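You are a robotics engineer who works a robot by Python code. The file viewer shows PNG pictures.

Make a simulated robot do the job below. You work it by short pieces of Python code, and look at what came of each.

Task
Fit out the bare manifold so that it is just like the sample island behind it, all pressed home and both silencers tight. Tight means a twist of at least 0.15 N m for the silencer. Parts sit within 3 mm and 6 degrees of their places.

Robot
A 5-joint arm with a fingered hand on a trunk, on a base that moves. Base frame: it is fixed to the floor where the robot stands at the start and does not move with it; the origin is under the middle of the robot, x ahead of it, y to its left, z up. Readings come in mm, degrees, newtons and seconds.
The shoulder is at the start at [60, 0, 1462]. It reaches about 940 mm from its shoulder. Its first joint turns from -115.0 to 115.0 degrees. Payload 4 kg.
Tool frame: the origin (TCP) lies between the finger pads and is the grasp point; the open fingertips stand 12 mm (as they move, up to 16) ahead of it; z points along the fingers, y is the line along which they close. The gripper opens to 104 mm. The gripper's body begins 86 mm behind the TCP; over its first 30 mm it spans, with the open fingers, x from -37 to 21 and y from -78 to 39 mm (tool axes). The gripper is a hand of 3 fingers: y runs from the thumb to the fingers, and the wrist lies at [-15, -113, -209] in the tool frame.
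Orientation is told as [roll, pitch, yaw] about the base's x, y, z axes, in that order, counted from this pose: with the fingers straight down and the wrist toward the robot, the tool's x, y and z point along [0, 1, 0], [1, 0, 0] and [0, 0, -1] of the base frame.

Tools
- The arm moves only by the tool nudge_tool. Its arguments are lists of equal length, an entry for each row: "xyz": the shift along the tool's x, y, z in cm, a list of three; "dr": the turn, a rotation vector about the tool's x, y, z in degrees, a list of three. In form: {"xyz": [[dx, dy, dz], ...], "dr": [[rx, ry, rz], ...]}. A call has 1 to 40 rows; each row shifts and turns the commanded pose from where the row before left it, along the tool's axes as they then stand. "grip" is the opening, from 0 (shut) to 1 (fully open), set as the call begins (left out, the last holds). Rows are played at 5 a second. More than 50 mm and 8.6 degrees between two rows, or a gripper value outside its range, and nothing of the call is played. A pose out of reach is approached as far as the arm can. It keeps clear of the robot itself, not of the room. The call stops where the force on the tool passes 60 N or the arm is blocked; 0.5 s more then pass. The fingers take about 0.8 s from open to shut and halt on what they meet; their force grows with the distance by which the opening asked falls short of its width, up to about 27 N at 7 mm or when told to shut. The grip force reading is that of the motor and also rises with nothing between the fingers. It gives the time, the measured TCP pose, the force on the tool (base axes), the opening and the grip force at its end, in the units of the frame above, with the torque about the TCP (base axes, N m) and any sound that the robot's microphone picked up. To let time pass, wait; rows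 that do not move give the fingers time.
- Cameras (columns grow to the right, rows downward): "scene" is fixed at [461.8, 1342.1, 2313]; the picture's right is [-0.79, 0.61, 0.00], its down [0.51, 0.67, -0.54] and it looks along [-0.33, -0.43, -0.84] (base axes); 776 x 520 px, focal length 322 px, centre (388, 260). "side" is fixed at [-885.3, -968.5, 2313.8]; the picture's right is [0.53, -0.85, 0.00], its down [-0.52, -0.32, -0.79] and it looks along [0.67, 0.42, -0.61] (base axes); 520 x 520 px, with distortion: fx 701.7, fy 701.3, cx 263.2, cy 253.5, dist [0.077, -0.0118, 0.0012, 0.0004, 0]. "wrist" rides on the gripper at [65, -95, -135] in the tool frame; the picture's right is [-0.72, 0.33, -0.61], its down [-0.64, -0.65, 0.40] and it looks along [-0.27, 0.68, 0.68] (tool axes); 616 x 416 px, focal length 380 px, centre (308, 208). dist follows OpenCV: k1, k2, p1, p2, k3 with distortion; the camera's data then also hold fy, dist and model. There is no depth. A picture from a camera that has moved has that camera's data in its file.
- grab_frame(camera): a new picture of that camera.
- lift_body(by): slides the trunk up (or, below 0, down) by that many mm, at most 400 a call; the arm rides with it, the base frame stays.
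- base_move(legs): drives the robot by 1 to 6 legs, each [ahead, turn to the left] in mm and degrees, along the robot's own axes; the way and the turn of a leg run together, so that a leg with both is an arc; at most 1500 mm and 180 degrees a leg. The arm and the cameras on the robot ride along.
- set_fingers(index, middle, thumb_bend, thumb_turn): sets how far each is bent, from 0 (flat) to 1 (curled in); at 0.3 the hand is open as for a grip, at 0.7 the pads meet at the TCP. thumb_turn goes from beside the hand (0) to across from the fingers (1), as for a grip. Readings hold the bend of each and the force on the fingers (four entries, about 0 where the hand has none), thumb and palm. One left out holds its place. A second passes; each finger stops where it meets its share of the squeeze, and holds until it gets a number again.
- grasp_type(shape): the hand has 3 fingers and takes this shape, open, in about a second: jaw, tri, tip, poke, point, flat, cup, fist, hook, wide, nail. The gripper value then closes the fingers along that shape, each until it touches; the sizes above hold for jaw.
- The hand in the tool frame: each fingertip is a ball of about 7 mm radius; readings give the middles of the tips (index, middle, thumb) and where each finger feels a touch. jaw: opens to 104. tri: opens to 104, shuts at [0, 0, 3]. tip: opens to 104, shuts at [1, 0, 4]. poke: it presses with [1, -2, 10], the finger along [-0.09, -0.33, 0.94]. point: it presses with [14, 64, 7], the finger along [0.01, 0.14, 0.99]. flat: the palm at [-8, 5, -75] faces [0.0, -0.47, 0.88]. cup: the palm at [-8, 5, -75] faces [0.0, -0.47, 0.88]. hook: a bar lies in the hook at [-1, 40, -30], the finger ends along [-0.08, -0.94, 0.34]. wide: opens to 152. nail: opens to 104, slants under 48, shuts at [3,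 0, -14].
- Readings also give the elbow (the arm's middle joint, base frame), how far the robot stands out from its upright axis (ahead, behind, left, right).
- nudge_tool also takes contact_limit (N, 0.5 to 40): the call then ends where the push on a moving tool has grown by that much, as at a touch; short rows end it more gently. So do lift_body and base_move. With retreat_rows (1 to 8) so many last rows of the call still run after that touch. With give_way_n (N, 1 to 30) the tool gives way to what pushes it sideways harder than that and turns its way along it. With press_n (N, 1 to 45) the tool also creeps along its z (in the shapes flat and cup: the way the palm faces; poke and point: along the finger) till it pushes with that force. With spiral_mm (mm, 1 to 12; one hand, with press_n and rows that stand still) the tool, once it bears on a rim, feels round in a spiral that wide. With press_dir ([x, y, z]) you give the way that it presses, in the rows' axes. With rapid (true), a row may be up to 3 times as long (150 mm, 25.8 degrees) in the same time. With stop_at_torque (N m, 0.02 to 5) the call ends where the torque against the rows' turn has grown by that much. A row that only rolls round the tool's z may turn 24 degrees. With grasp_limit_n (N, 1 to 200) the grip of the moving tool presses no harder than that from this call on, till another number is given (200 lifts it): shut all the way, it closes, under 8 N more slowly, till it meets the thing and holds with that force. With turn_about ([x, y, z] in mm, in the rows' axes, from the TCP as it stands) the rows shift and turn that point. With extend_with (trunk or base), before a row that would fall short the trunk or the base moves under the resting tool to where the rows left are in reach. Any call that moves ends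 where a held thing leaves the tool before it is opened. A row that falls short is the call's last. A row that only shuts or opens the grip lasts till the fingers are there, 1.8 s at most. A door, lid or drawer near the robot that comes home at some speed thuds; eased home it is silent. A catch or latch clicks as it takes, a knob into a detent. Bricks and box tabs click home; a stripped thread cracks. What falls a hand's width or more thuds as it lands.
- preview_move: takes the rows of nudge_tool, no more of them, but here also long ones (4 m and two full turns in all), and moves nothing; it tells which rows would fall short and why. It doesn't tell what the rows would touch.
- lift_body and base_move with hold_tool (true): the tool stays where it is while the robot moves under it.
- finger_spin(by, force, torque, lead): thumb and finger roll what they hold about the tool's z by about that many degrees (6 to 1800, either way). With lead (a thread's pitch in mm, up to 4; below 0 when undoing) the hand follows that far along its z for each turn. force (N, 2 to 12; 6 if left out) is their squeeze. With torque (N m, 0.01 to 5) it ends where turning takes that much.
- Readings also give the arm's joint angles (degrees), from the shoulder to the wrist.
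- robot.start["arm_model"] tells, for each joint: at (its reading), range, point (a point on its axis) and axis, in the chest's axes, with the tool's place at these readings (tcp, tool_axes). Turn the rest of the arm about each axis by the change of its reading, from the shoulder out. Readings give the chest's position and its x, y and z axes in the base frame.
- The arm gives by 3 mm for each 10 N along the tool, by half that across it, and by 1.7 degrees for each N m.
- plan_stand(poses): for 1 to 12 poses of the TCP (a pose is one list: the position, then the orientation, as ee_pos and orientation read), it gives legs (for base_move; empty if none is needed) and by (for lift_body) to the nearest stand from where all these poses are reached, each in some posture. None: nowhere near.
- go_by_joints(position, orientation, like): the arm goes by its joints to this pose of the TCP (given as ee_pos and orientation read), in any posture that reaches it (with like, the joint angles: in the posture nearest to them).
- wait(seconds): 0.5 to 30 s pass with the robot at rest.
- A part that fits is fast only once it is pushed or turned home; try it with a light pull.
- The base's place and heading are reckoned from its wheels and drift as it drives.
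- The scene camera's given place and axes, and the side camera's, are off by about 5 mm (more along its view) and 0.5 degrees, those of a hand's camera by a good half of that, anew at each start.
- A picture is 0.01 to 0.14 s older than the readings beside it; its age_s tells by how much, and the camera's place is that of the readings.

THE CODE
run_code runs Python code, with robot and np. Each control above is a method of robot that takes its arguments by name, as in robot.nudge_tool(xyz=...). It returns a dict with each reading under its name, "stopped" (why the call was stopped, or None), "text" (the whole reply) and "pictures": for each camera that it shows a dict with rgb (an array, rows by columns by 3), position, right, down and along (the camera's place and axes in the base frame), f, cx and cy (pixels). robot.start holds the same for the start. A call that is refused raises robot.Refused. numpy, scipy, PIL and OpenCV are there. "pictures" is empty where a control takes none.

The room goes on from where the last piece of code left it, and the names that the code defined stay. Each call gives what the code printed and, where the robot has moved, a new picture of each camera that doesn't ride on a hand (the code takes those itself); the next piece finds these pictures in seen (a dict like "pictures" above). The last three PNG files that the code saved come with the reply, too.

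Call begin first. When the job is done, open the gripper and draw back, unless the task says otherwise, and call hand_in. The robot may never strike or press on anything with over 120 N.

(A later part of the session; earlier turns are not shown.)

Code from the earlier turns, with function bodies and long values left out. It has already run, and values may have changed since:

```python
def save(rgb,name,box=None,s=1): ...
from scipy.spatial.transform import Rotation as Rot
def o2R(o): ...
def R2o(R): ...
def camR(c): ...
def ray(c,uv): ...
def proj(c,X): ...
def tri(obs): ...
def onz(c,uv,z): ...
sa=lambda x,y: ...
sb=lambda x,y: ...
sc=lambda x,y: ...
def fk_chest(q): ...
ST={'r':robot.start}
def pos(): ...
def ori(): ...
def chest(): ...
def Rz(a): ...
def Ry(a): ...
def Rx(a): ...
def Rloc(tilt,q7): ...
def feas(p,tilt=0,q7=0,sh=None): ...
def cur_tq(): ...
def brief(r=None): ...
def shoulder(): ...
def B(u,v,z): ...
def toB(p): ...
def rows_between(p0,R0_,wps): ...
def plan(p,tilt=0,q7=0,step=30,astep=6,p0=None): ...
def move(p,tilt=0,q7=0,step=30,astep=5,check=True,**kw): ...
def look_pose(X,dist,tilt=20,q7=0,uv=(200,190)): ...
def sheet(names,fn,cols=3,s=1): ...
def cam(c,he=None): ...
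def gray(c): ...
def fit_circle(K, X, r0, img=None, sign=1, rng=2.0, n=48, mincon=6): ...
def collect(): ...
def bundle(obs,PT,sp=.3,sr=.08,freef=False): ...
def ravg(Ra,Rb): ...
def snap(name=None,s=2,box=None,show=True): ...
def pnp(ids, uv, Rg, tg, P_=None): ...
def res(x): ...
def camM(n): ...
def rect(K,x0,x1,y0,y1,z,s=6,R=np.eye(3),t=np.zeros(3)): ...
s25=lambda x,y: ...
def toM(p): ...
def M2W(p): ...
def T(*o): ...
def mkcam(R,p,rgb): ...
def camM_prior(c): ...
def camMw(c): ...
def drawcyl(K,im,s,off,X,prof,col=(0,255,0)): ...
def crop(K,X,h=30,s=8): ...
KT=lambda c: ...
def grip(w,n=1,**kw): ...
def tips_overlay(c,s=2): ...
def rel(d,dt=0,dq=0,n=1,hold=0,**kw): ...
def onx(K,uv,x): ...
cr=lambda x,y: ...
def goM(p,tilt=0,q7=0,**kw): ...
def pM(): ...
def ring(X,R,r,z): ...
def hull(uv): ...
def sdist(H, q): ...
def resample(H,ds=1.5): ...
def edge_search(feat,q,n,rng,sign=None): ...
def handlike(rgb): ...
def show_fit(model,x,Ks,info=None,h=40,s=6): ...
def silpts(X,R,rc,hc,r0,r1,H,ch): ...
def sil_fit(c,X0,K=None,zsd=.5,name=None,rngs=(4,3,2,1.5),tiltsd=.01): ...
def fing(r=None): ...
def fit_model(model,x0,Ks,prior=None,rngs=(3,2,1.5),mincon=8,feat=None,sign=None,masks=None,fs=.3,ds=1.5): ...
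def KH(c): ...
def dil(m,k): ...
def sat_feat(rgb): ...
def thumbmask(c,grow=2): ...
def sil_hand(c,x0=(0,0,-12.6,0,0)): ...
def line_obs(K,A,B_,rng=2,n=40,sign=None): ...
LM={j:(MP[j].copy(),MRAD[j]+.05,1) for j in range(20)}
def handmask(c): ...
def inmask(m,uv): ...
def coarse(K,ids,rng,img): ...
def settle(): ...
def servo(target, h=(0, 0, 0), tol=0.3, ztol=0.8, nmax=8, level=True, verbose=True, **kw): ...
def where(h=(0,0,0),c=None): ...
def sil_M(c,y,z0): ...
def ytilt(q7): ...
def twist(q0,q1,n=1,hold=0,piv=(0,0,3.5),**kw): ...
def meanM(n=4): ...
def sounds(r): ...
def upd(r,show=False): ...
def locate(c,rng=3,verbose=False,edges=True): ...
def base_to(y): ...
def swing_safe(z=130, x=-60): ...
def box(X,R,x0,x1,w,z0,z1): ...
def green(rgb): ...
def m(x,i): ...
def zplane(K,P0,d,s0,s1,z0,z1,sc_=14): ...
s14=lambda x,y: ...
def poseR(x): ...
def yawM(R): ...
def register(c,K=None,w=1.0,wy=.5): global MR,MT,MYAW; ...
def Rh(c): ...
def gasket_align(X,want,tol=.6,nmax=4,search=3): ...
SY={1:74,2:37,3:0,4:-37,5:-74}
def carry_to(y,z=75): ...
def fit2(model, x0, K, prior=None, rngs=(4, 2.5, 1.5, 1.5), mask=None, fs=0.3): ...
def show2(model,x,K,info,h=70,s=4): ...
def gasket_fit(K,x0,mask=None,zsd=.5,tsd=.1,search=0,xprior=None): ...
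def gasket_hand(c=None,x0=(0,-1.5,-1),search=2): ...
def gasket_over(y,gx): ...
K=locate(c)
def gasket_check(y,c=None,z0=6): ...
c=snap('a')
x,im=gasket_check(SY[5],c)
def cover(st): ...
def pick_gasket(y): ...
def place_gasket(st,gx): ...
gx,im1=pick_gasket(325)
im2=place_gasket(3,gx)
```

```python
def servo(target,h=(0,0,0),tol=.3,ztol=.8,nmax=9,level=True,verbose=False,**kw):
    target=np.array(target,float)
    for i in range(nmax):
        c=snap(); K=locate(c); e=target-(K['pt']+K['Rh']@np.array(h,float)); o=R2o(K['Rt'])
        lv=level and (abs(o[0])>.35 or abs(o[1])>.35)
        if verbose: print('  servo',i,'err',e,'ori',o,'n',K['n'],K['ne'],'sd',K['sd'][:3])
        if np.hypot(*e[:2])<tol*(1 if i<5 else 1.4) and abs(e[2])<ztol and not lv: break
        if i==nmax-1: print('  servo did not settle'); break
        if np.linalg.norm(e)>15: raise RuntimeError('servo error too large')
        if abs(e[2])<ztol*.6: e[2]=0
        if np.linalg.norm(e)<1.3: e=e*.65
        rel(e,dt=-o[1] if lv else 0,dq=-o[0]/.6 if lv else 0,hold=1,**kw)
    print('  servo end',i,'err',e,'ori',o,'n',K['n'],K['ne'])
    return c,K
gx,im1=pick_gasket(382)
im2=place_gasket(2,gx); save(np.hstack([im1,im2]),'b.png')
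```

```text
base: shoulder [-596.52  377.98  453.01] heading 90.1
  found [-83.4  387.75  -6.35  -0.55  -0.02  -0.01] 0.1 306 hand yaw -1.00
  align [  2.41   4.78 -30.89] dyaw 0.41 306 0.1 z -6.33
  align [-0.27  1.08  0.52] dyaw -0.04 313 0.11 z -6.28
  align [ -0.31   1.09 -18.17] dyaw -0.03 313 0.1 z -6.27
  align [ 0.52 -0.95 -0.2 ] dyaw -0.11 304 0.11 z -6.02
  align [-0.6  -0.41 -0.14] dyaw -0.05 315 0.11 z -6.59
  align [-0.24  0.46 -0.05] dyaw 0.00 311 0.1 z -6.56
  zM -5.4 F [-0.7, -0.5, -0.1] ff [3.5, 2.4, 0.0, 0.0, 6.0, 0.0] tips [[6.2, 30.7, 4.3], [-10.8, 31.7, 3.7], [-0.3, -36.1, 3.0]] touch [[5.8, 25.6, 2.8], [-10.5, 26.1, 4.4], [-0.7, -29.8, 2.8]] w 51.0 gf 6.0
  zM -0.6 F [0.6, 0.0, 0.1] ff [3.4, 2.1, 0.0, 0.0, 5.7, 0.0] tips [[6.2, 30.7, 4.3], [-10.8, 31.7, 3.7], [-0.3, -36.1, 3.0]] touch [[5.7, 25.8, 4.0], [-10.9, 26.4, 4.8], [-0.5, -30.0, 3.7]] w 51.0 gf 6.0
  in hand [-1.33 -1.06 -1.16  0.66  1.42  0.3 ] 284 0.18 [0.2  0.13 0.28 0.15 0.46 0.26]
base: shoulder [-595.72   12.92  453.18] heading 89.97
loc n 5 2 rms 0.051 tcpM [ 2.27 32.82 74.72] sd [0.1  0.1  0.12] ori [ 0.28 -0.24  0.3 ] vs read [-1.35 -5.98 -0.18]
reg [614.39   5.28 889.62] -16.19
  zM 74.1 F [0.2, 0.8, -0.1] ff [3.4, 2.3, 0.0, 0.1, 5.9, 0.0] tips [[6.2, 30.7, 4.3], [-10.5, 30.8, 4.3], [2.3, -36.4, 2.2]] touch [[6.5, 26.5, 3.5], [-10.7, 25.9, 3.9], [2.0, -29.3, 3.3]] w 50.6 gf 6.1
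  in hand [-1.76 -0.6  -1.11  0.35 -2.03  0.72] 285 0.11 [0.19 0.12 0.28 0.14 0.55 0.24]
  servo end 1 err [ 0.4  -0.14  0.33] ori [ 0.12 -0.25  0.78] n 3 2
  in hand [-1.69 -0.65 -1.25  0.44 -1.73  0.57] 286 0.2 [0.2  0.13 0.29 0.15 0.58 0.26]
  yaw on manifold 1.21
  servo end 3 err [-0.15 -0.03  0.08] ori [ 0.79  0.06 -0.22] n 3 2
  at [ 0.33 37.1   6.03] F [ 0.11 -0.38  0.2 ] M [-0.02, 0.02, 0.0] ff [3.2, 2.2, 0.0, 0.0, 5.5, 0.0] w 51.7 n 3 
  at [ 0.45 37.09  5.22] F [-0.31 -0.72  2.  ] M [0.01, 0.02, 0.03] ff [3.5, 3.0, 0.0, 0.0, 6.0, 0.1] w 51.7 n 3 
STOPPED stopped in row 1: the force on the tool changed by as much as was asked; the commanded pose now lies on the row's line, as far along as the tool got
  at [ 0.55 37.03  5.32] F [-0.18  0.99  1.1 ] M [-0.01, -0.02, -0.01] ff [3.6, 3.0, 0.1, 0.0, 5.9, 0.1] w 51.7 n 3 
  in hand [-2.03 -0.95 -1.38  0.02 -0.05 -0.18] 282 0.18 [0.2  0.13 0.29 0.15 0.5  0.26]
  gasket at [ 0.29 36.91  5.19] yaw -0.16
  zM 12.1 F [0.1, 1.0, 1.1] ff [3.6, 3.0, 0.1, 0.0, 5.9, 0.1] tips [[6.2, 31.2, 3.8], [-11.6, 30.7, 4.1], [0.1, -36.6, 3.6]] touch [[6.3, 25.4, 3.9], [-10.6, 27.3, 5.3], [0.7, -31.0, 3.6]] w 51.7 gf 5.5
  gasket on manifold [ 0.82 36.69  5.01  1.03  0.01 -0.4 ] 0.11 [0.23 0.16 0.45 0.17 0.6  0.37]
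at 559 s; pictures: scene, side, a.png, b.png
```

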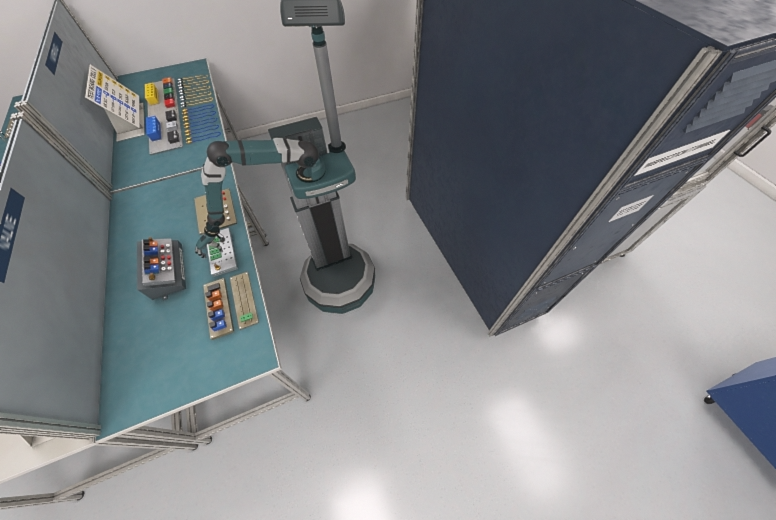

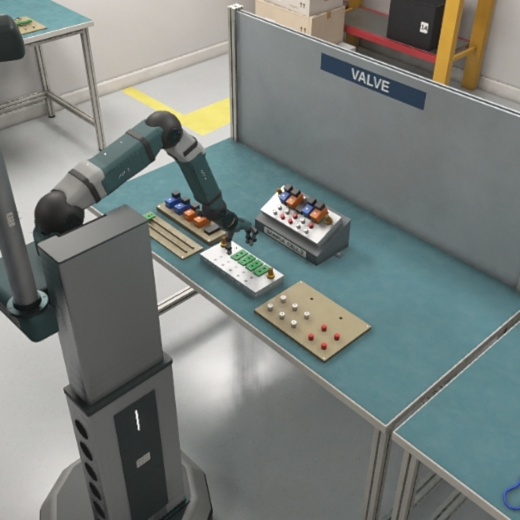

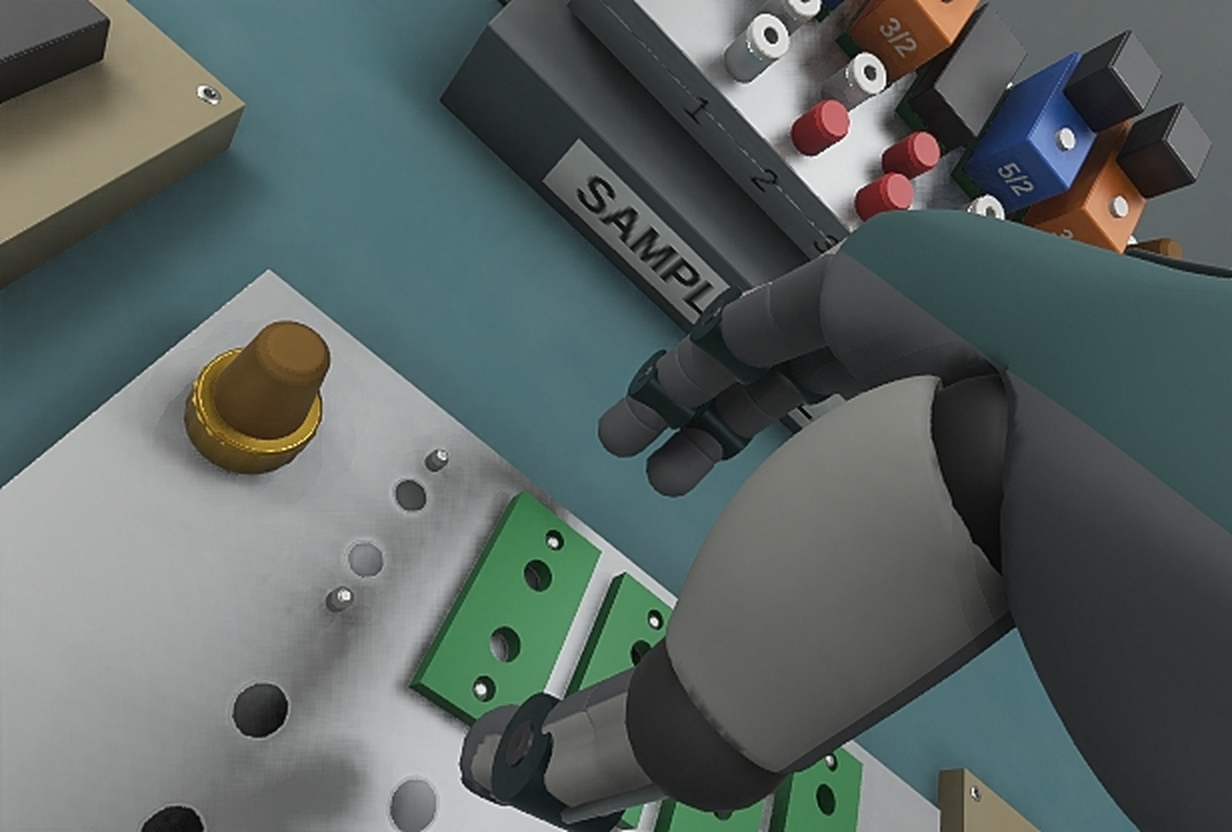

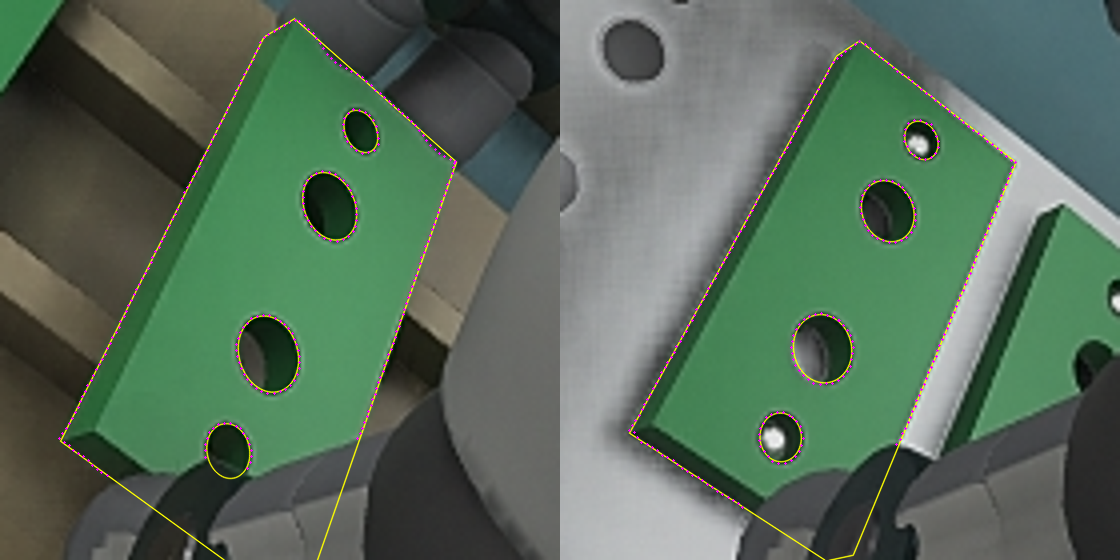

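```python
gx,im1=pick_gasket(432)
im2=place_gasket(1,gx); save(np.hstack([im1,im2]),'b.png')
```

```text
base: shoulder [-595.    419.51  453.51] heading 90.08
  found [-82.76 437.97  -6.78  -0.4   -0.02   0.02] 0.1 313 hand yaw -0.40
  align [  1.97   6.08 -32.22] dyaw 0.01 313 0.1 z -6.75
  align [-0.04  0.13 -0.4 ] dyaw -0.94 311 0.1 z -6.49
  align [ -0.06   0.13 -19.1 ] dyaw -0.96 311 0.11 z -6.49
  align [-0.45 -0.3   0.58] dyaw -0.93 311 0.11 z -6.55
  align [ 0.57 -0.04  0.18] dyaw -0.93 299 0.1 z -6.22
  zM -4.4 F [0.5, 0.7, 1.1] ff [3.2, 2.2, 0.0, 0.0, 5.6, 0.1] tips [[6.4, 33.2, 3.8], [-10.7, 32.9, 4.0], [-0.1, -34.3, 2.4]] touch [[6.3, 28.1, 3.7], [-11.3, 27.8, 4.1], [0.1, -27.6, 3.3]] w 51.9 gf 6.0
  zM 1.4 F [0.7, 0.2, -0.1] ff [3.3, 2.2, 0.0, 0.0, 5.4, 0.0] tips [[6.4, 33.2, 3.8], [-10.7, 32.9, 4.0], [-0.1, -34.3, 2.4]] touch [[6.0, 28.1, 4.0], [-10.6, 27.9, 3.3], [0.0, -28.5, 3.5]] w 52.0 gf 6.1
  in hand [ 0.04 -1.41 -1.15 -0.76  0.03  0.46] 278 0.12 [0.2  0.13 0.28 0.14 0.47 0.24]
base: shoulder [-594.36   55.74  452.61] heading 89.98
loc n 2 2 rms 0.031 tcpM [ 0.84 71.64 74.45] sd [0.15 0.13 0.25] ori [-0.03 -0.    0.43] vs read [ 1.41 -3.12  0.83]
reg [614.54   1.99 889.79] -16.47
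  zM 74.7 F [-0.1, -0.7, -0.3] ff [3.3, 2.2, 0.1, 0.0, 5.4, 0.1] tips [[6.4, 33.2, 3.8], [-10.7, 32.9, 4.0], [-0.1, -34.3, 2.4]] touch [[5.8, 28.4, 4.0], [-10.9, 26.8, 3.5], [-0.7, -28.4, 2.7]] w 51.2 gf 6.3
  in hand [-0.11 -1.19 -1.38 -1.25  0.36  0.08] 278 0.18 [0.21 0.13 0.29 0.15 0.53 0.25]
  servo end 0 err [-0.13  0.56 -1.4 ] ori [0.07 0.05 0.46] n 1 2
  in hand [-0.1  -1.21 -1.41 -1.17  0.11  0.08] 279 0.2 [0.21 0.13 0.29 0.15 0.53 0.25]
  yaw on manifold -0.70
  servo did not settle
  servo end 8 err [ 0.63 -0.4  -0.77] ori [0.14 0.15 0.53] n 0 2
  at [-1.05 74.37  7.06] F [ 0.32 -0.74 -0.9 ] M [-0.02, 0.03, -0.05] ff [3.3, 2.1, 0.0, 0.0, 5.4, 0.1] w 51.2 n 0 
  at [-1.07 74.37  7.11] F [-0.77  0.5   0.8 ] M [0.0, 0.0, 0.02] ff [3.2, 2.2, 0.0, 0.0, 5.4, 0.1] w 51.2 n 0 
  at [-0.13 74.32  5.03] F [-0.22  0.04 -0.2 ] M [0.01, 0.01, -0.03] ff [3.2, 2.2, 0.0, 0.1, 5.5, 0.1] w 51.2 n 0 
STOPPED stopped in row 1: the force on the tool changed by as much as was asked; the commanded pose now lies on the row's line, as far along as the tool got
  at [ 0.09 74.22  5.04] F [-0.79  0.91  1.1 ] M [-0.05, -0.04, 0.02] ff [3.1, 3.7, 0.1, 0.0, 5.6, 0.0] w 51.1 n 0 
  in hand [ 0.27 -1.61 -1.39 -0.31  0.16  0.5 ] 279 0.2 [0.21 0.13 0.29 0.15 0.49 0.25]
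  gasket at [ 0.43 73.82  5.06] yaw 0.21
  zM 12.8 F [-0.5, 1.1, 1.1] ff [3.1, 3.7, 0.1, 0.0, 5.6, 0.0] tips [[6.4, 33.2, 3.8], [-10.7, 32.9, 4.0], [-1.2, -33.4, 3.0]] touch [[6.1, 27.3, 3.8], [-10.1, 28.9, 6.0], [-1.1, -27.9, 2.6]] w 51.1 gf 5.8
  gasket on manifold [ 0.46 73.34  4.57 -0.78  0.4  -0.49] 0.12 [0.27 0.19 0.49 0.17 0.59 0.36]
at 592 s; pictures: scene, side, a.png, b.png
```

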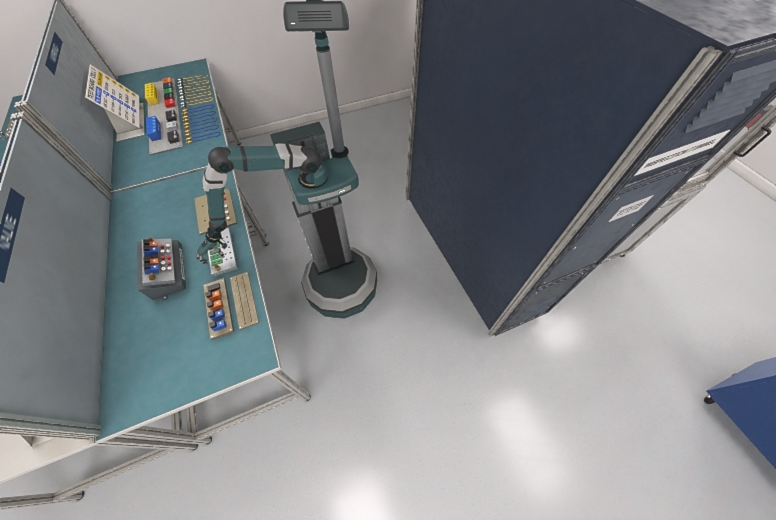

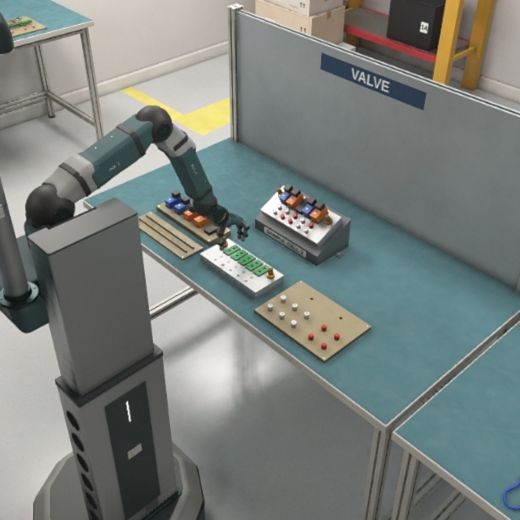

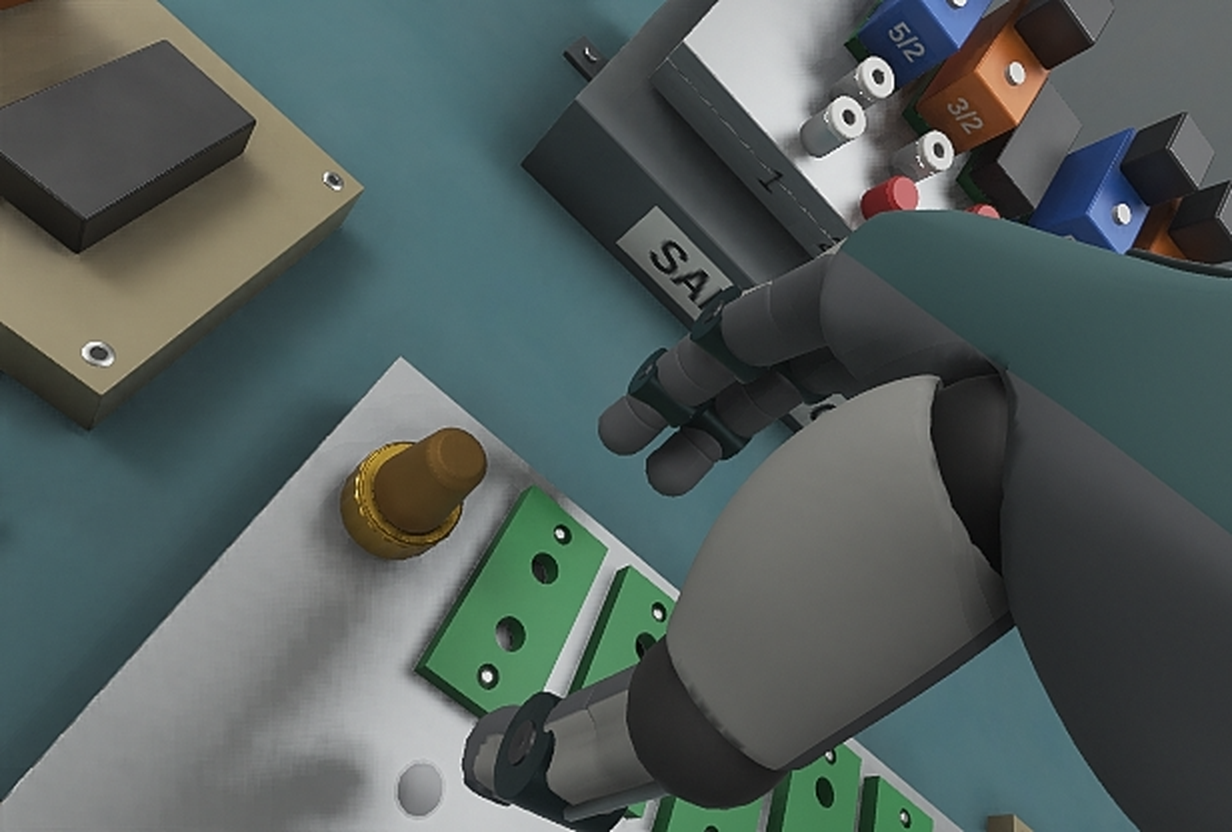

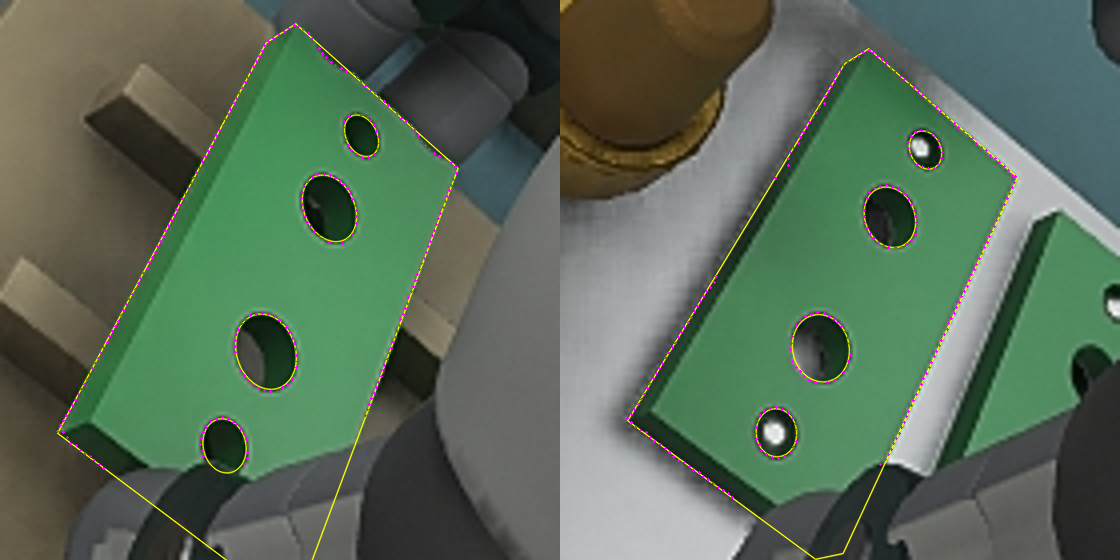

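```python
rel([0,0,60],n=2); grip(100)
goM(toM(look_pose(M2W([-20,0,0]),270,25,0,(205,175))),25); settle(); c=snap('a'); K=locate(c,verbose=True); register(c,K,wy=1)
GP={}
for st in SY:
    x,info,im=gasket_fit(K,[0,SY[st],5.3],handmask(c),zsd=.3,tsd=.1,search=1); GP[st]=x; print(st,x,info['mad'])
goM([-20,toM(shoulder())[1]+15,100]); base_to(215+1.5-15); grip(74)
goM([35,216.5,55]); settle(); c=snap('b')
```

```text
loc n 10 2 rms 0.029 tcpM [-65.48 -50.19 101.29] sd [0.15 0.12 0.08] ori [ -0.02  24.91 -12.6 ] vs read [-1.39  0.7   0.87]
reg [613.5    2.83 889.96] -16.64
1 [ 0.04 73.94  5.28 -0.89  0.   -0.02] 0.1
2 [ 0.59 37.03  5.14  1.05  0.01  0.  ] 0.1
3 [ 0.43  0.34  5.18 -0.11 -0.01 -0.01] 0.11
4 [  0.04 -36.67   5.19   0.09  -0.    -0.  ] 0.12
5 [ -0.52 -74.33   5.22  -1.22  -0.     0.  ] 0.4
base: shoulder [-595.68  204.2   452.5 ] heading 90.24
at 602 s; pictures: scene, side, a.png, b.png
```

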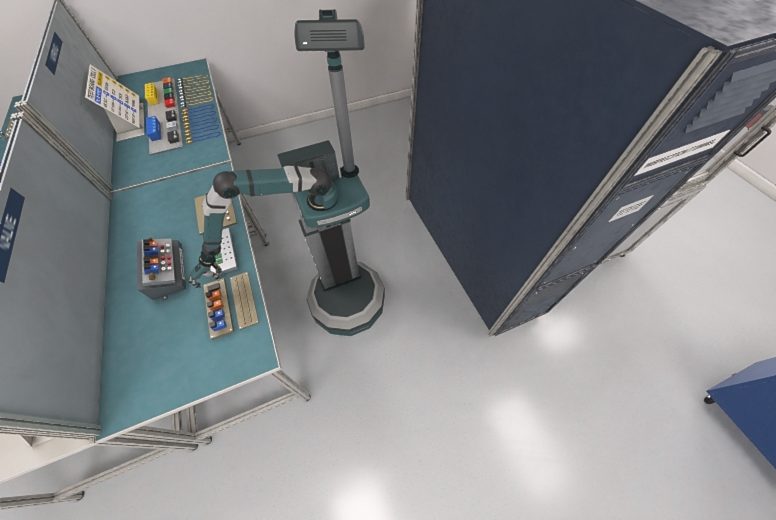

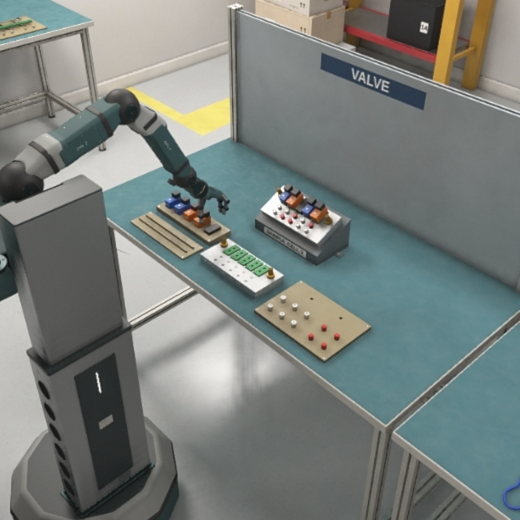

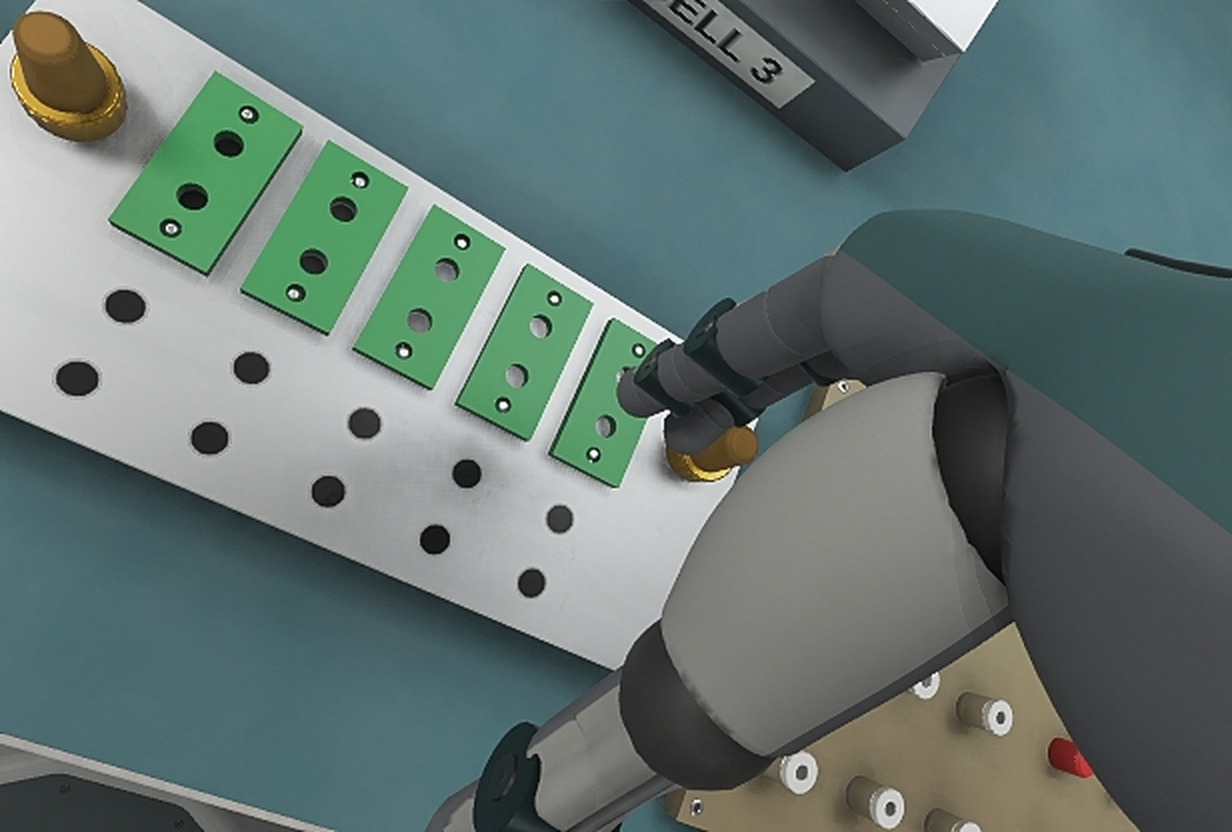

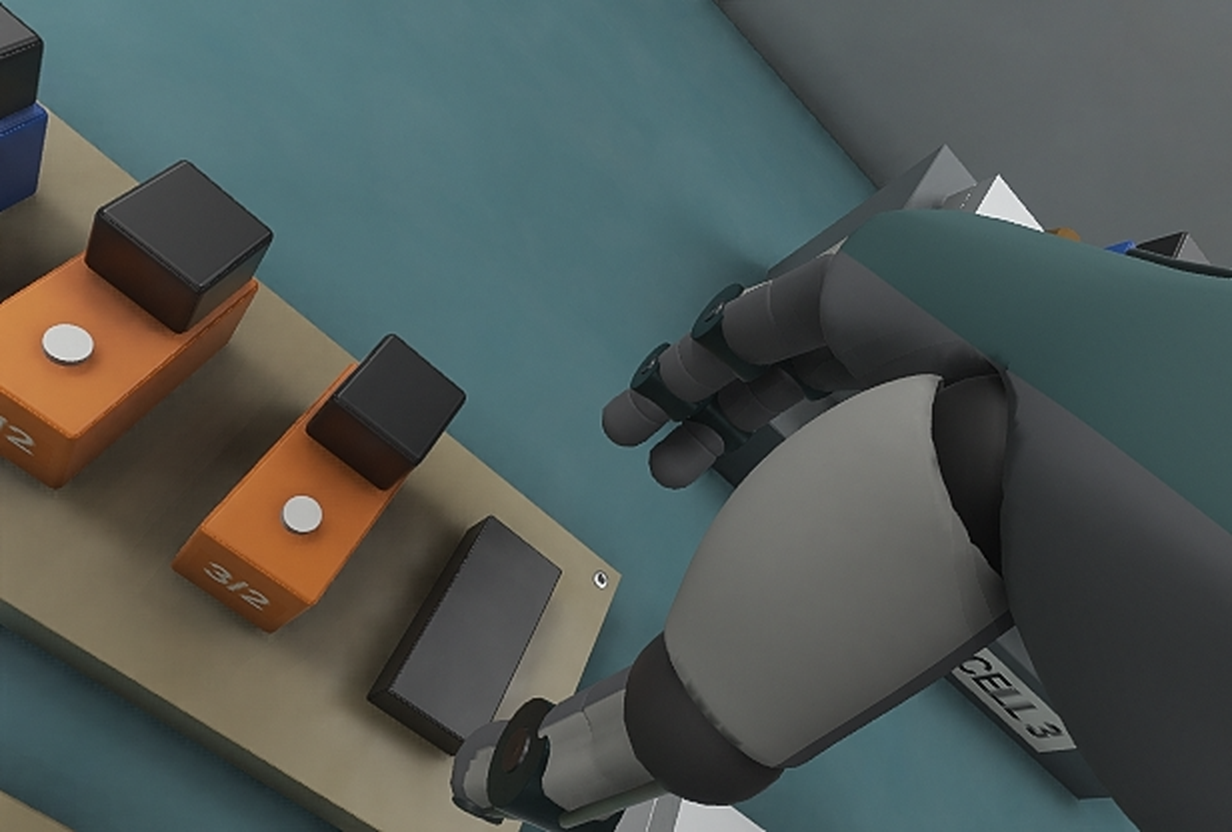

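```python
def part_model(kind,K):
    F=K['rgb'].astype(float); Fg=np.sqrt(F)*16
    if kind=='plate':
        def m(x):
            R=poseR(x); return [([box(x[:3],R,-27.8,27.8,27.55,0,13)],Fg,None,5,1.)]
    else:
        W=F.min(2)
        def m(x):
            R=poseR(x); return [([box(x[:3],R,-27.5,27.5,27.35,0,28.7),box(x[:3],R,3.1,26.4,22.9,28.7,48.9)],Fg,None,5,.8),([ring(x[:3]+R@[-14,0,0],R,4.15,31.9)],W,-1,10,1.)]
    return m
def part_fit(kind,K,x0,mask=None,zsd=.4,tsd=.1,search=0,extra=None):
    x=np.array(list(x0)+[0]*(6-len(x0)),float); x00=x.copy(); m=part_model(kind,K)
    if search:
        Fg=np.sqrt(K['rgb'].astype(float))*16; best=None
        for dx in np.arange(-search,search+.1,1):
            for dy in np.arange(-search,search+.1,1):
                g=m(x+np.r_[dx,dy,0,0,0,0])[0][0]; Hs=[hull(proj(K,P_)) for P_ in g]; s_=0
                for hi,H in enumerate(Hs):
                    q=resample(H,4); n=sdist(H,q)[1]; ok=np.ones(len(q),bool) if mask is None else ~inmask(mask,q)
                    for hj,H2 in enumerate(Hs):
                        if hj!=hi: ok&=sdist(H2,q)[0]>1.5
                    a=np.clip(np.round(q+1.6*n).astype(int),0,[615,415]); b=np.clip(np.round(q-1.6*n).astype(int),0,[615,415])
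                    s_+=(np.minimum(np.linalg.norm(Fg[a[:,1],a[:,0]]-Fg[b[:,1],b[:,0]],axis=1),50)*ok).sum()
                if best is None or s_>best[0]: best=(s_,dx,dy)
        x[:2]+=best[1:]
    x,info=fit2(m,x,K,prior=lambda x:np.r_[(x[2]-x00[2])/zsd,x[4:]/tsd,[] if extra is None else extra(x)],mask=mask,rngs=(3,2,1.5,1.5))
    return x,info,show2(m,x,K,info,h=90 if kind!='plate' else 70,s=3 if kind!='plate' else 4)
def part_align(kind,X,want,tol=.6,nmax=4,search=2):
    for i in range(nmax):
        c=snap(); x,info,im=part_fit(kind,camM_prior(c),X,handmask(c),search=search); X=np.r_[x[:2],X[2],x[3]]
        d=x[:3]-(toM(c['p'])+Rh(c)@np.array(want)); print('  align',d,'dyaw %.2f'%(x[3]-yawM(c['R'])),info['n'],info['mad'],'z',x[2].round(2))
        if np.linalg.norm(d)<tol or i==nmax-1: break
        if np.linalg.norm(d)<1.3: d=d*.7
        rel(d,n=max(1,int(np.linalg.norm(d)/6)),hold=1,contact_limit=2.5)
    return X,im
def part_hand(kind,x0,z0,c=None):
    c=c or snap(); x,info,im=part_fit(kind,KH(c),[x0[0],x0[1],z0]+list(x0[3:4]),thumbmask(c),zsd=.3,tsd=1.5,search=1); print('  in hand',x,info['n'],info['mad'],info['sd']); return x,im
x,info,im=part_fit('plate',camM_prior(c),[35,215,-9.7],handmask(c),search=10); print(x,info['mad'],info['n'],yawM(c['R']))
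X,im1=part_align('plate',np.r_[x[:2],-9.7,x[3]],[0,-1.5,-34],tol=1.2,nmax=2)
X,im2=part_align('plate',X,[0,-1.5,-14.5],nmax=5); fing()
save(np.hstack([im,im1,im2]),'b.png')
```

```text
[ 34.6  215.68  -9.09  -0.38   0.01   0.01] 0.1 194 -0.36358280719607994
  align [ -0.27  -0.24 -30.64] dyaw -0.01 194 0.1 z -9.08
  align [-0.08 -0.36 -0.94] dyaw -0.03 203 0.1 z -9.91
  align [ -0.05  -0.32 -20.42] dyaw -0.02 202 0.1 z -9.88
  align [0.17 0.37 0.01] dyaw -0.00 206 0.1 z -10.06
  zM 3.9 F [-0.3, 0.1, -0.1] ff [0.0, 0.0, 0.1, 0.1, 0.0, 0.1] tips [[5.8, 43.6, 3.7], [-11.6, 44.6, 3.8], [-0.6, -45.0, 3.4]] touch None w 75.6 gf 0.1
at 605 s; pictures: scene, side, b.png
```

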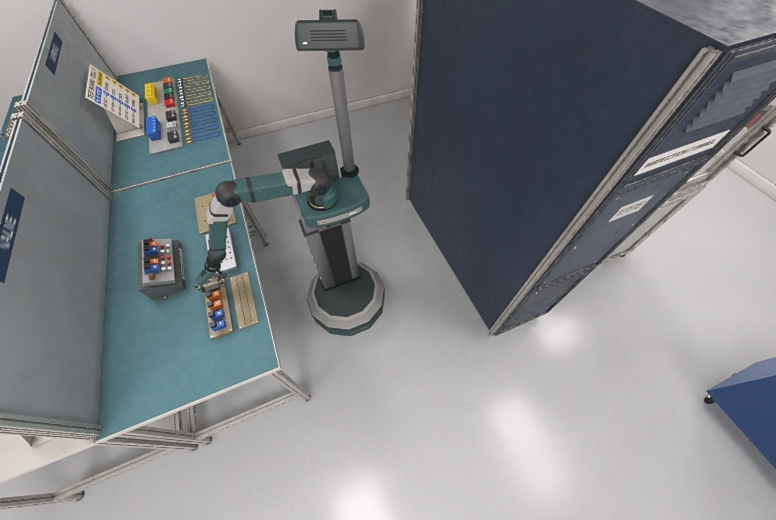

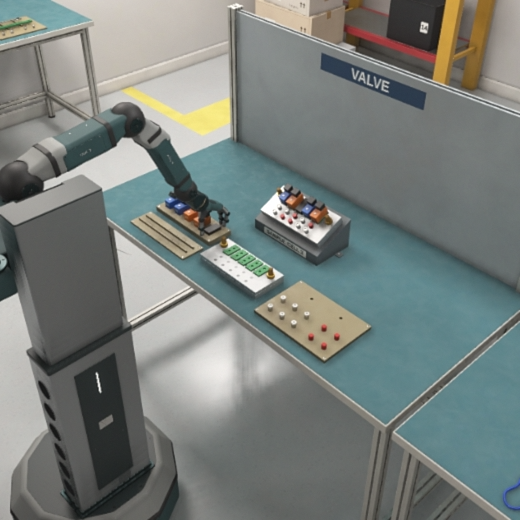

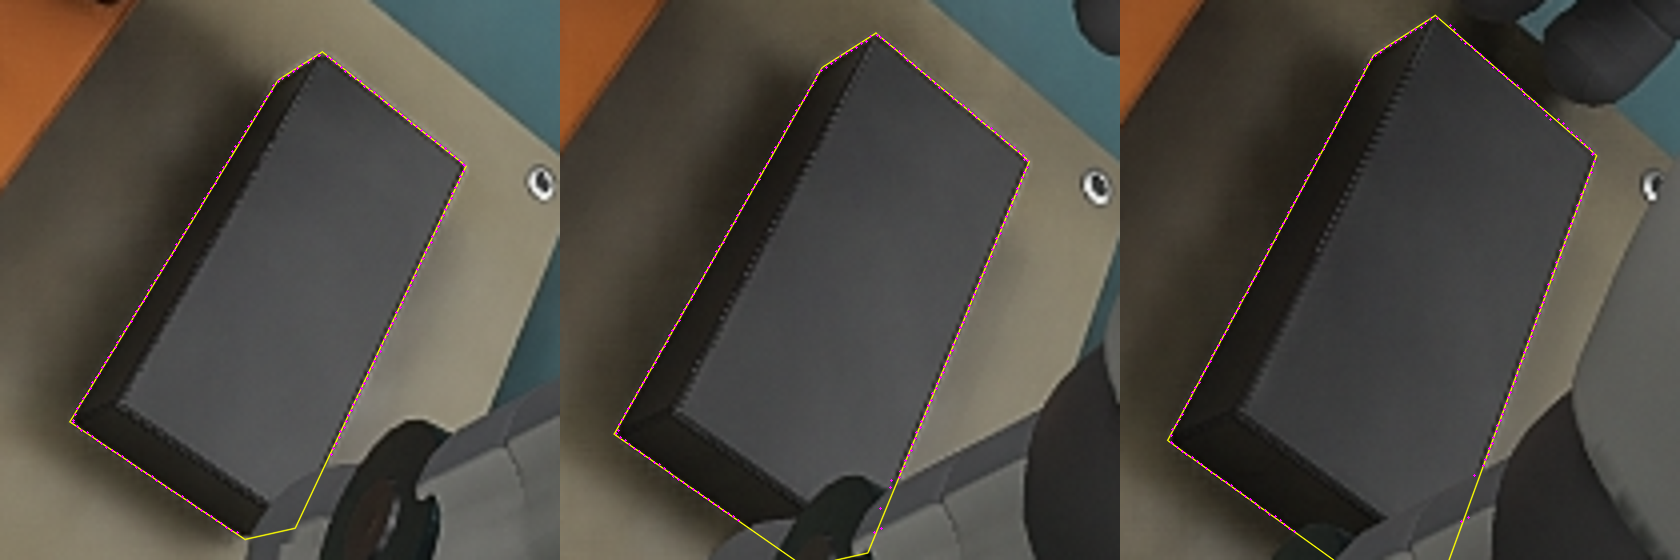

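```python
X,im2=part_align('plate',X,[0,-1.5,-13.3],tol=.5,nmax=3); fing()
grip(0,4,grasp_limit_n=12); fing(); px,im0=part_hand('plate',[0,-1.5],-13.3)
r=rel([0,0,20],n=10,contact_limit=8); fing()
rel([0,0,30],n=2,hold=1); fing()
c=snap('a'); px,im1=part_hand('plate',px,-13.3,c); save(np.hstack([im0,im1]),'b.png')
```

```text
align [ 0.16  0.38 -1.17] dyaw -0.01 205 0.1 z -10.05
  align [-0.01  0.44  0.27] dyaw 0.03 191 0.1 z -9.67
  align [-0.08  0.44  0.33] dyaw 0.04 187 0.11 z -9.59
  zM 4.0 F [1.6, -0.6, 0.7] ff [0.1, 0.0, 0.1, 0.1, 0.0, 0.0] tips [[5.8, 43.6, 3.7], [-11.6, 44.6, 3.8], [-0.6, -45.0, 3.4]] touch None w 75.6 gf 0.0
  zM 4.0 F [1.2, -0.4, 0.0] ff [7.8, 4.9, 0.0, 0.0, 11.3, 0.1] tips [[5.5, 31.0, 3.8], [-11.0, 31.5, 5.0], [0.2, -35.3, 2.9]] touch [[6.0, 26.6, 4.1], [-11.4, 27.3, 3.7], [-0.2, -29.5, 3.1]] w 49.5 gf 12.1
  in hand [ -1.16  -1.12 -12.93  -1.12   0.59   0.65] 178 0.11 [0.14 0.09 0.19 0.12 0.49 0.27]
  zM 22.6 F [0.6, 0.2, -1.2] ff [7.4, 4.6, 0.1, 0.1, 12.2, 0.0] tips [[5.5, 31.0, 3.8], [-11.0, 31.5, 5.0], [0.2, -35.3, 2.9]] touch [[6.2, 25.8, 3.9], [-11.4, 25.9, 4.2], [-0.5, -30.7, 3.8]] w 49.4 gf 11.5
  zM 54.8 F [-0.2, 0.6, -0.4] ff [7.5, 4.7, 0.0, 0.0, 12.3, 0.0] tips [[5.5, 31.0, 3.8], [-11.0, 31.5, 5.0], [0.2, -35.3, 2.9]] touch [[6.4, 25.5, 3.6], [-11.2, 26.0, 3.1], [0.1, -30.2, 3.3]] w 49.4 gf 11.8
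  in hand [ -1.55  -1.22 -12.97  -0.62   1.38   0.67] 173 0.1 [0.14 0.09 0.19 0.12 0.48 0.27]
at 611 s; pictures: scene, side, a.png, b.png
```

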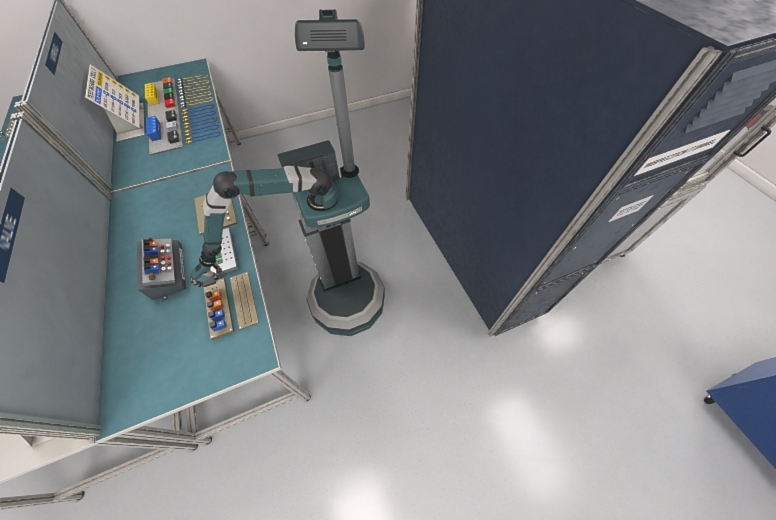

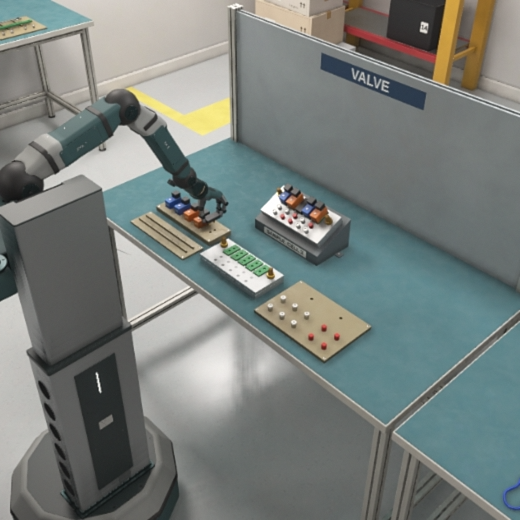

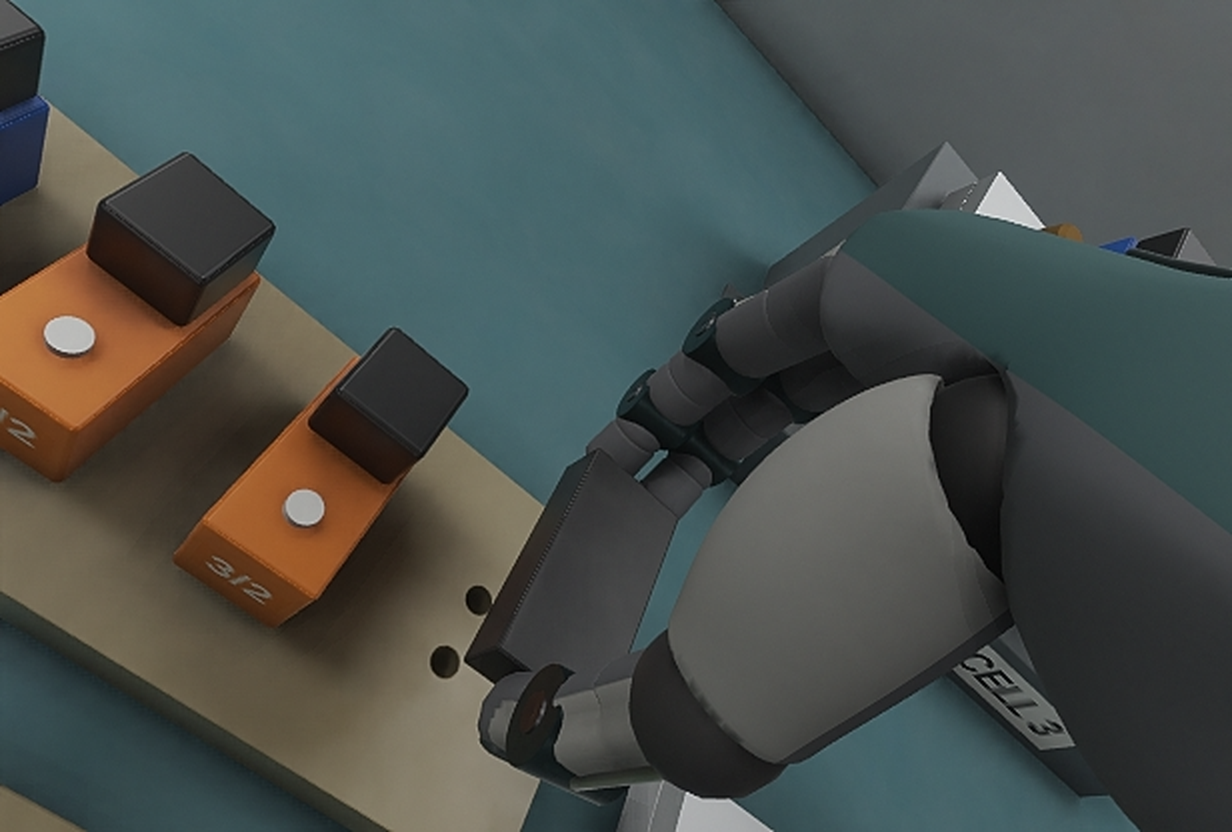

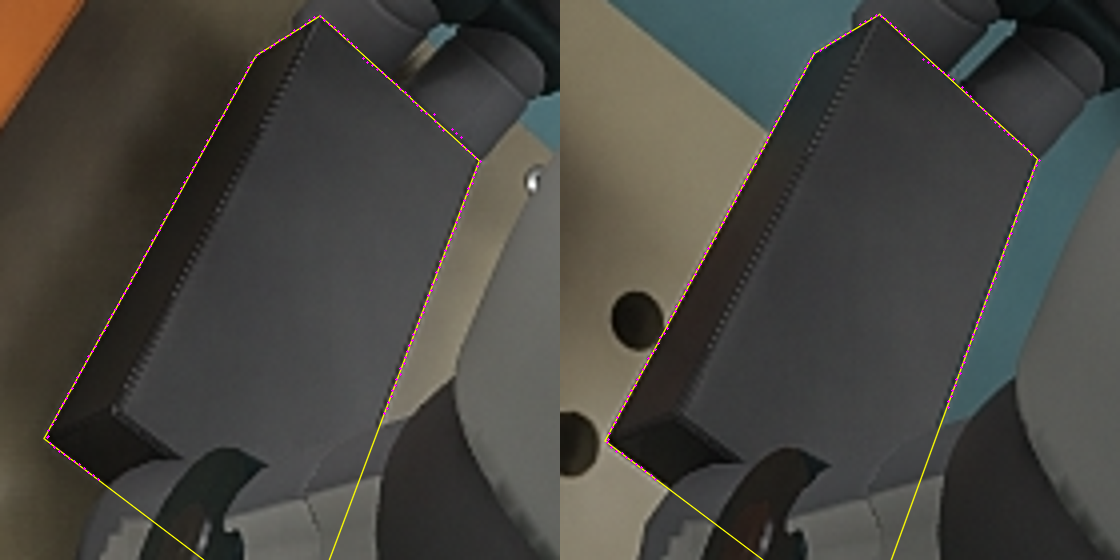

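```python
c,K=carry_to(SY[3]+1.2,95); fing()
goM([1.5,SY[3]+1.2,55],step=15); settle()
def part_over(kind,y,px,z0,zb=28):
    c=snap(); px,im=part_hand(kind,px,z0,c); K=locate(c)
    # level the part and square it
    Rp=K['Rh']@poseR(px); e=np.degrees(Rot.from_matrix(Rp).as_rotvec()); print('  part rot',e)
    if abs(e[2])>.4 or abs(e[1])>.5: rel([0,0,0],dt=-e[1]*.8,dq=e[2]/.85,hold=1)
    h=px[:3]+poseR(px)@[0,0,-12]
    rel([0,0,zb-12-(K['pt']+K['Rh']@h)[2]],n=3,hold=1,contact_limit=3)
    c=snap(); px,im=part_hand(kind,px,z0,c); h=px[:3]+poseR(px)@[0,0,-12]
    c,K=servo([0,y,zb-12],h,tol=.25,ztol=1.2,level=False,contact_limit=3)
    print('  part rot',np.degrees(Rot.from_matrix(K['Rh']@poseR(px)).as_rotvec()))
    return px,im
px,im=part_over('plate',0,px,-13.1)
for i in range(12):
    r=rel([0,0,-2],n=2,contact_limit=3); settle(); p=where(px[:3])
    if r['stopped'] or ST['r']['mean force'][2]>2.5: break
c=snap('a'); px,im=part_hand('plate',px,-13.1,c); fing()
```

```text
base: shoulder [-594.22  -15.69  453.29] heading 90.21
loc n 2 2 rms 0.013 tcpM [ 2.21  1.45 95.76] sd [0.15 0.15 0.21] ori [-0.05 -0.03  0.3 ] vs read [ 0.36 -2.   -0.51]
reg [613.27   0.81 889.86] -16.72
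  zM 96.0 F [0.3, 0.5, -0.5] ff [7.4, 4.5, 0.0, 0.0, 12.1, 0.0] tips [[5.5, 31.0, 3.8], [-11.0, 31.5, 5.0], [0.2, -35.3, 2.9]] touch [[5.7, 25.7, 3.5], [-10.7, 26.2, 3.7], [-0.1, -30.5, 3.6]] w 49.4 gf 11.5
  in hand [ -1.63  -1.17 -12.86  -0.69   0.91   0.74] 172 0.1 [0.15 0.1  0.19 0.12 0.5  0.28]
  part rot [ 0.81  0.74 -0.43]
  in hand [ -1.6   -1.17 -12.89  -0.67   1.17   0.73] 177 0.1 [0.15 0.1  0.2  0.12 0.49 0.28]
  servo end 1 err [0.07 0.02 0.27] ori [-0.25 -0.45  0.31] n 2 2
  part rot [ 0.92  0.27 -0.36]
  at [-0.95  0.08 25.56] F [ 0.71  0.42 -0.5 ] M [-0.01, -0.02, -0.01] ff [6.8, 5.3, 0.0, 0.1, 12.1, 0.0] w 49.0 n 2 
  at [-0.74 -0.04 23.66] F [-0.51 -0.05 -0.8 ] M [0.0, 0.0, -0.02] ff [6.9, 5.4, 0.0, 0.0, 12.1, 0.0] w 49.0 n 2 
  at [-0.52 -0.11 22.1 ] F [-0.4  0.3  0.3] M [0.0, 0.0, 0.02] ff [6.8, 5.3, 0.0, 0.1, 12.2, 0.0] w 49.0 n 2 
  at [-0.26 -0.2  19.97] F [ 0.81 -0.28 -0.5 ] M [-0.02, 0.02, 0.01] ff [6.8, 5.3, 0.0, 0.0, 12.2, 0.0] w 49.0 n 2 
  at [ 0.03 -0.28 17.8 ] F [ 0.31 -0.33 -0.7 ] M [-0.01, 0.02, -0.03] ff [6.8, 5.3, 0.0, 0.0, 12.1, 0.0] w 49.0 n 2 
  at [ 0.14 -0.3  16.47] F [-0.22  1.08 -0.5 ] M [0.0, -0.01, 0.02] ff [6.7, 5.3, 0.1, 0.0, 12.0, 0.1] w 49.0 n 2 
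  at [-0.01 -0.1  14.19] F [-0.69  1.25 -0.7 ] M [0.01, 0.01, 0.03] ff [6.7, 5.0, 0.0, 0.1, 12.5, 0.0] w 48.8 n 2 
  at [-0.02 -0.03 12.37] F [-0.91  0.25 -0.3 ] M [0.03, -0.01, 0.03] ff [6.8, 5.1, 0.1, 0.0, 12.3, 0.1] w 48.9 n 2 
  at [-0.05 -0.03 10.34] F [-1.26  0.04 -0.5 ] M [0.01, 0.01, 0.01] ff [6.8, 5.1, 0.0, 0.1, 12.4, 0.1] w 48.9 n 2 
  at [-0.03 -0.04  8.24] F [-0.38  0.93 -0.2 ] M [0.01, 0.03, 0.01] ff [6.8, 5.1, 0.1, 0.0, 12.3, 0.0] w 48.9 n 2 
  at [ 0.06 -0.05  6.62] F [-0.59  0.24  0.6 ] M [0.05, 0.01, 0.0] ff [6.8, 5.2, 0.0, 0.0, 12.2, 0.0] w 48.9 n 2 
  >> {'heard': 'snap'}
STOPPED stopped in row 2: the force on the tool changed by as much as was asked; the commanded pose now lies on the row's line, as far along as the tool got
  at [0.04 0.12 6.85] F [0.44 0.97 1.9 ] M [0.01, 0.03, 0.0] ff [6.8, 5.3, 0.1, 0.0, 12.7, 0.1] w 48.9 n 2 
  in hand [ -2.2   -1.05 -12.58  -0.44   0.44  -0.09] 172 0.41 [0.21 0.13 0.26 0.16 0.69 0.39]
  zM 19.8 F [0.7, 0.8, 1.9] ff [6.8, 5.3, 0.1, 0.0, 12.7, 0.1] tips [[5.8, 30.6, 4.4], [-11.0, 31.5, 5.0], [0.7, -35.5, 3.3]] touch [[6.4, 25.6, 3.5], [-10.5, 26.7, 3.6], [0.2, -30.5, 2.7]] w 48.9 gf 12.3
at 635 s; pictures: scene, side, a.png
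```

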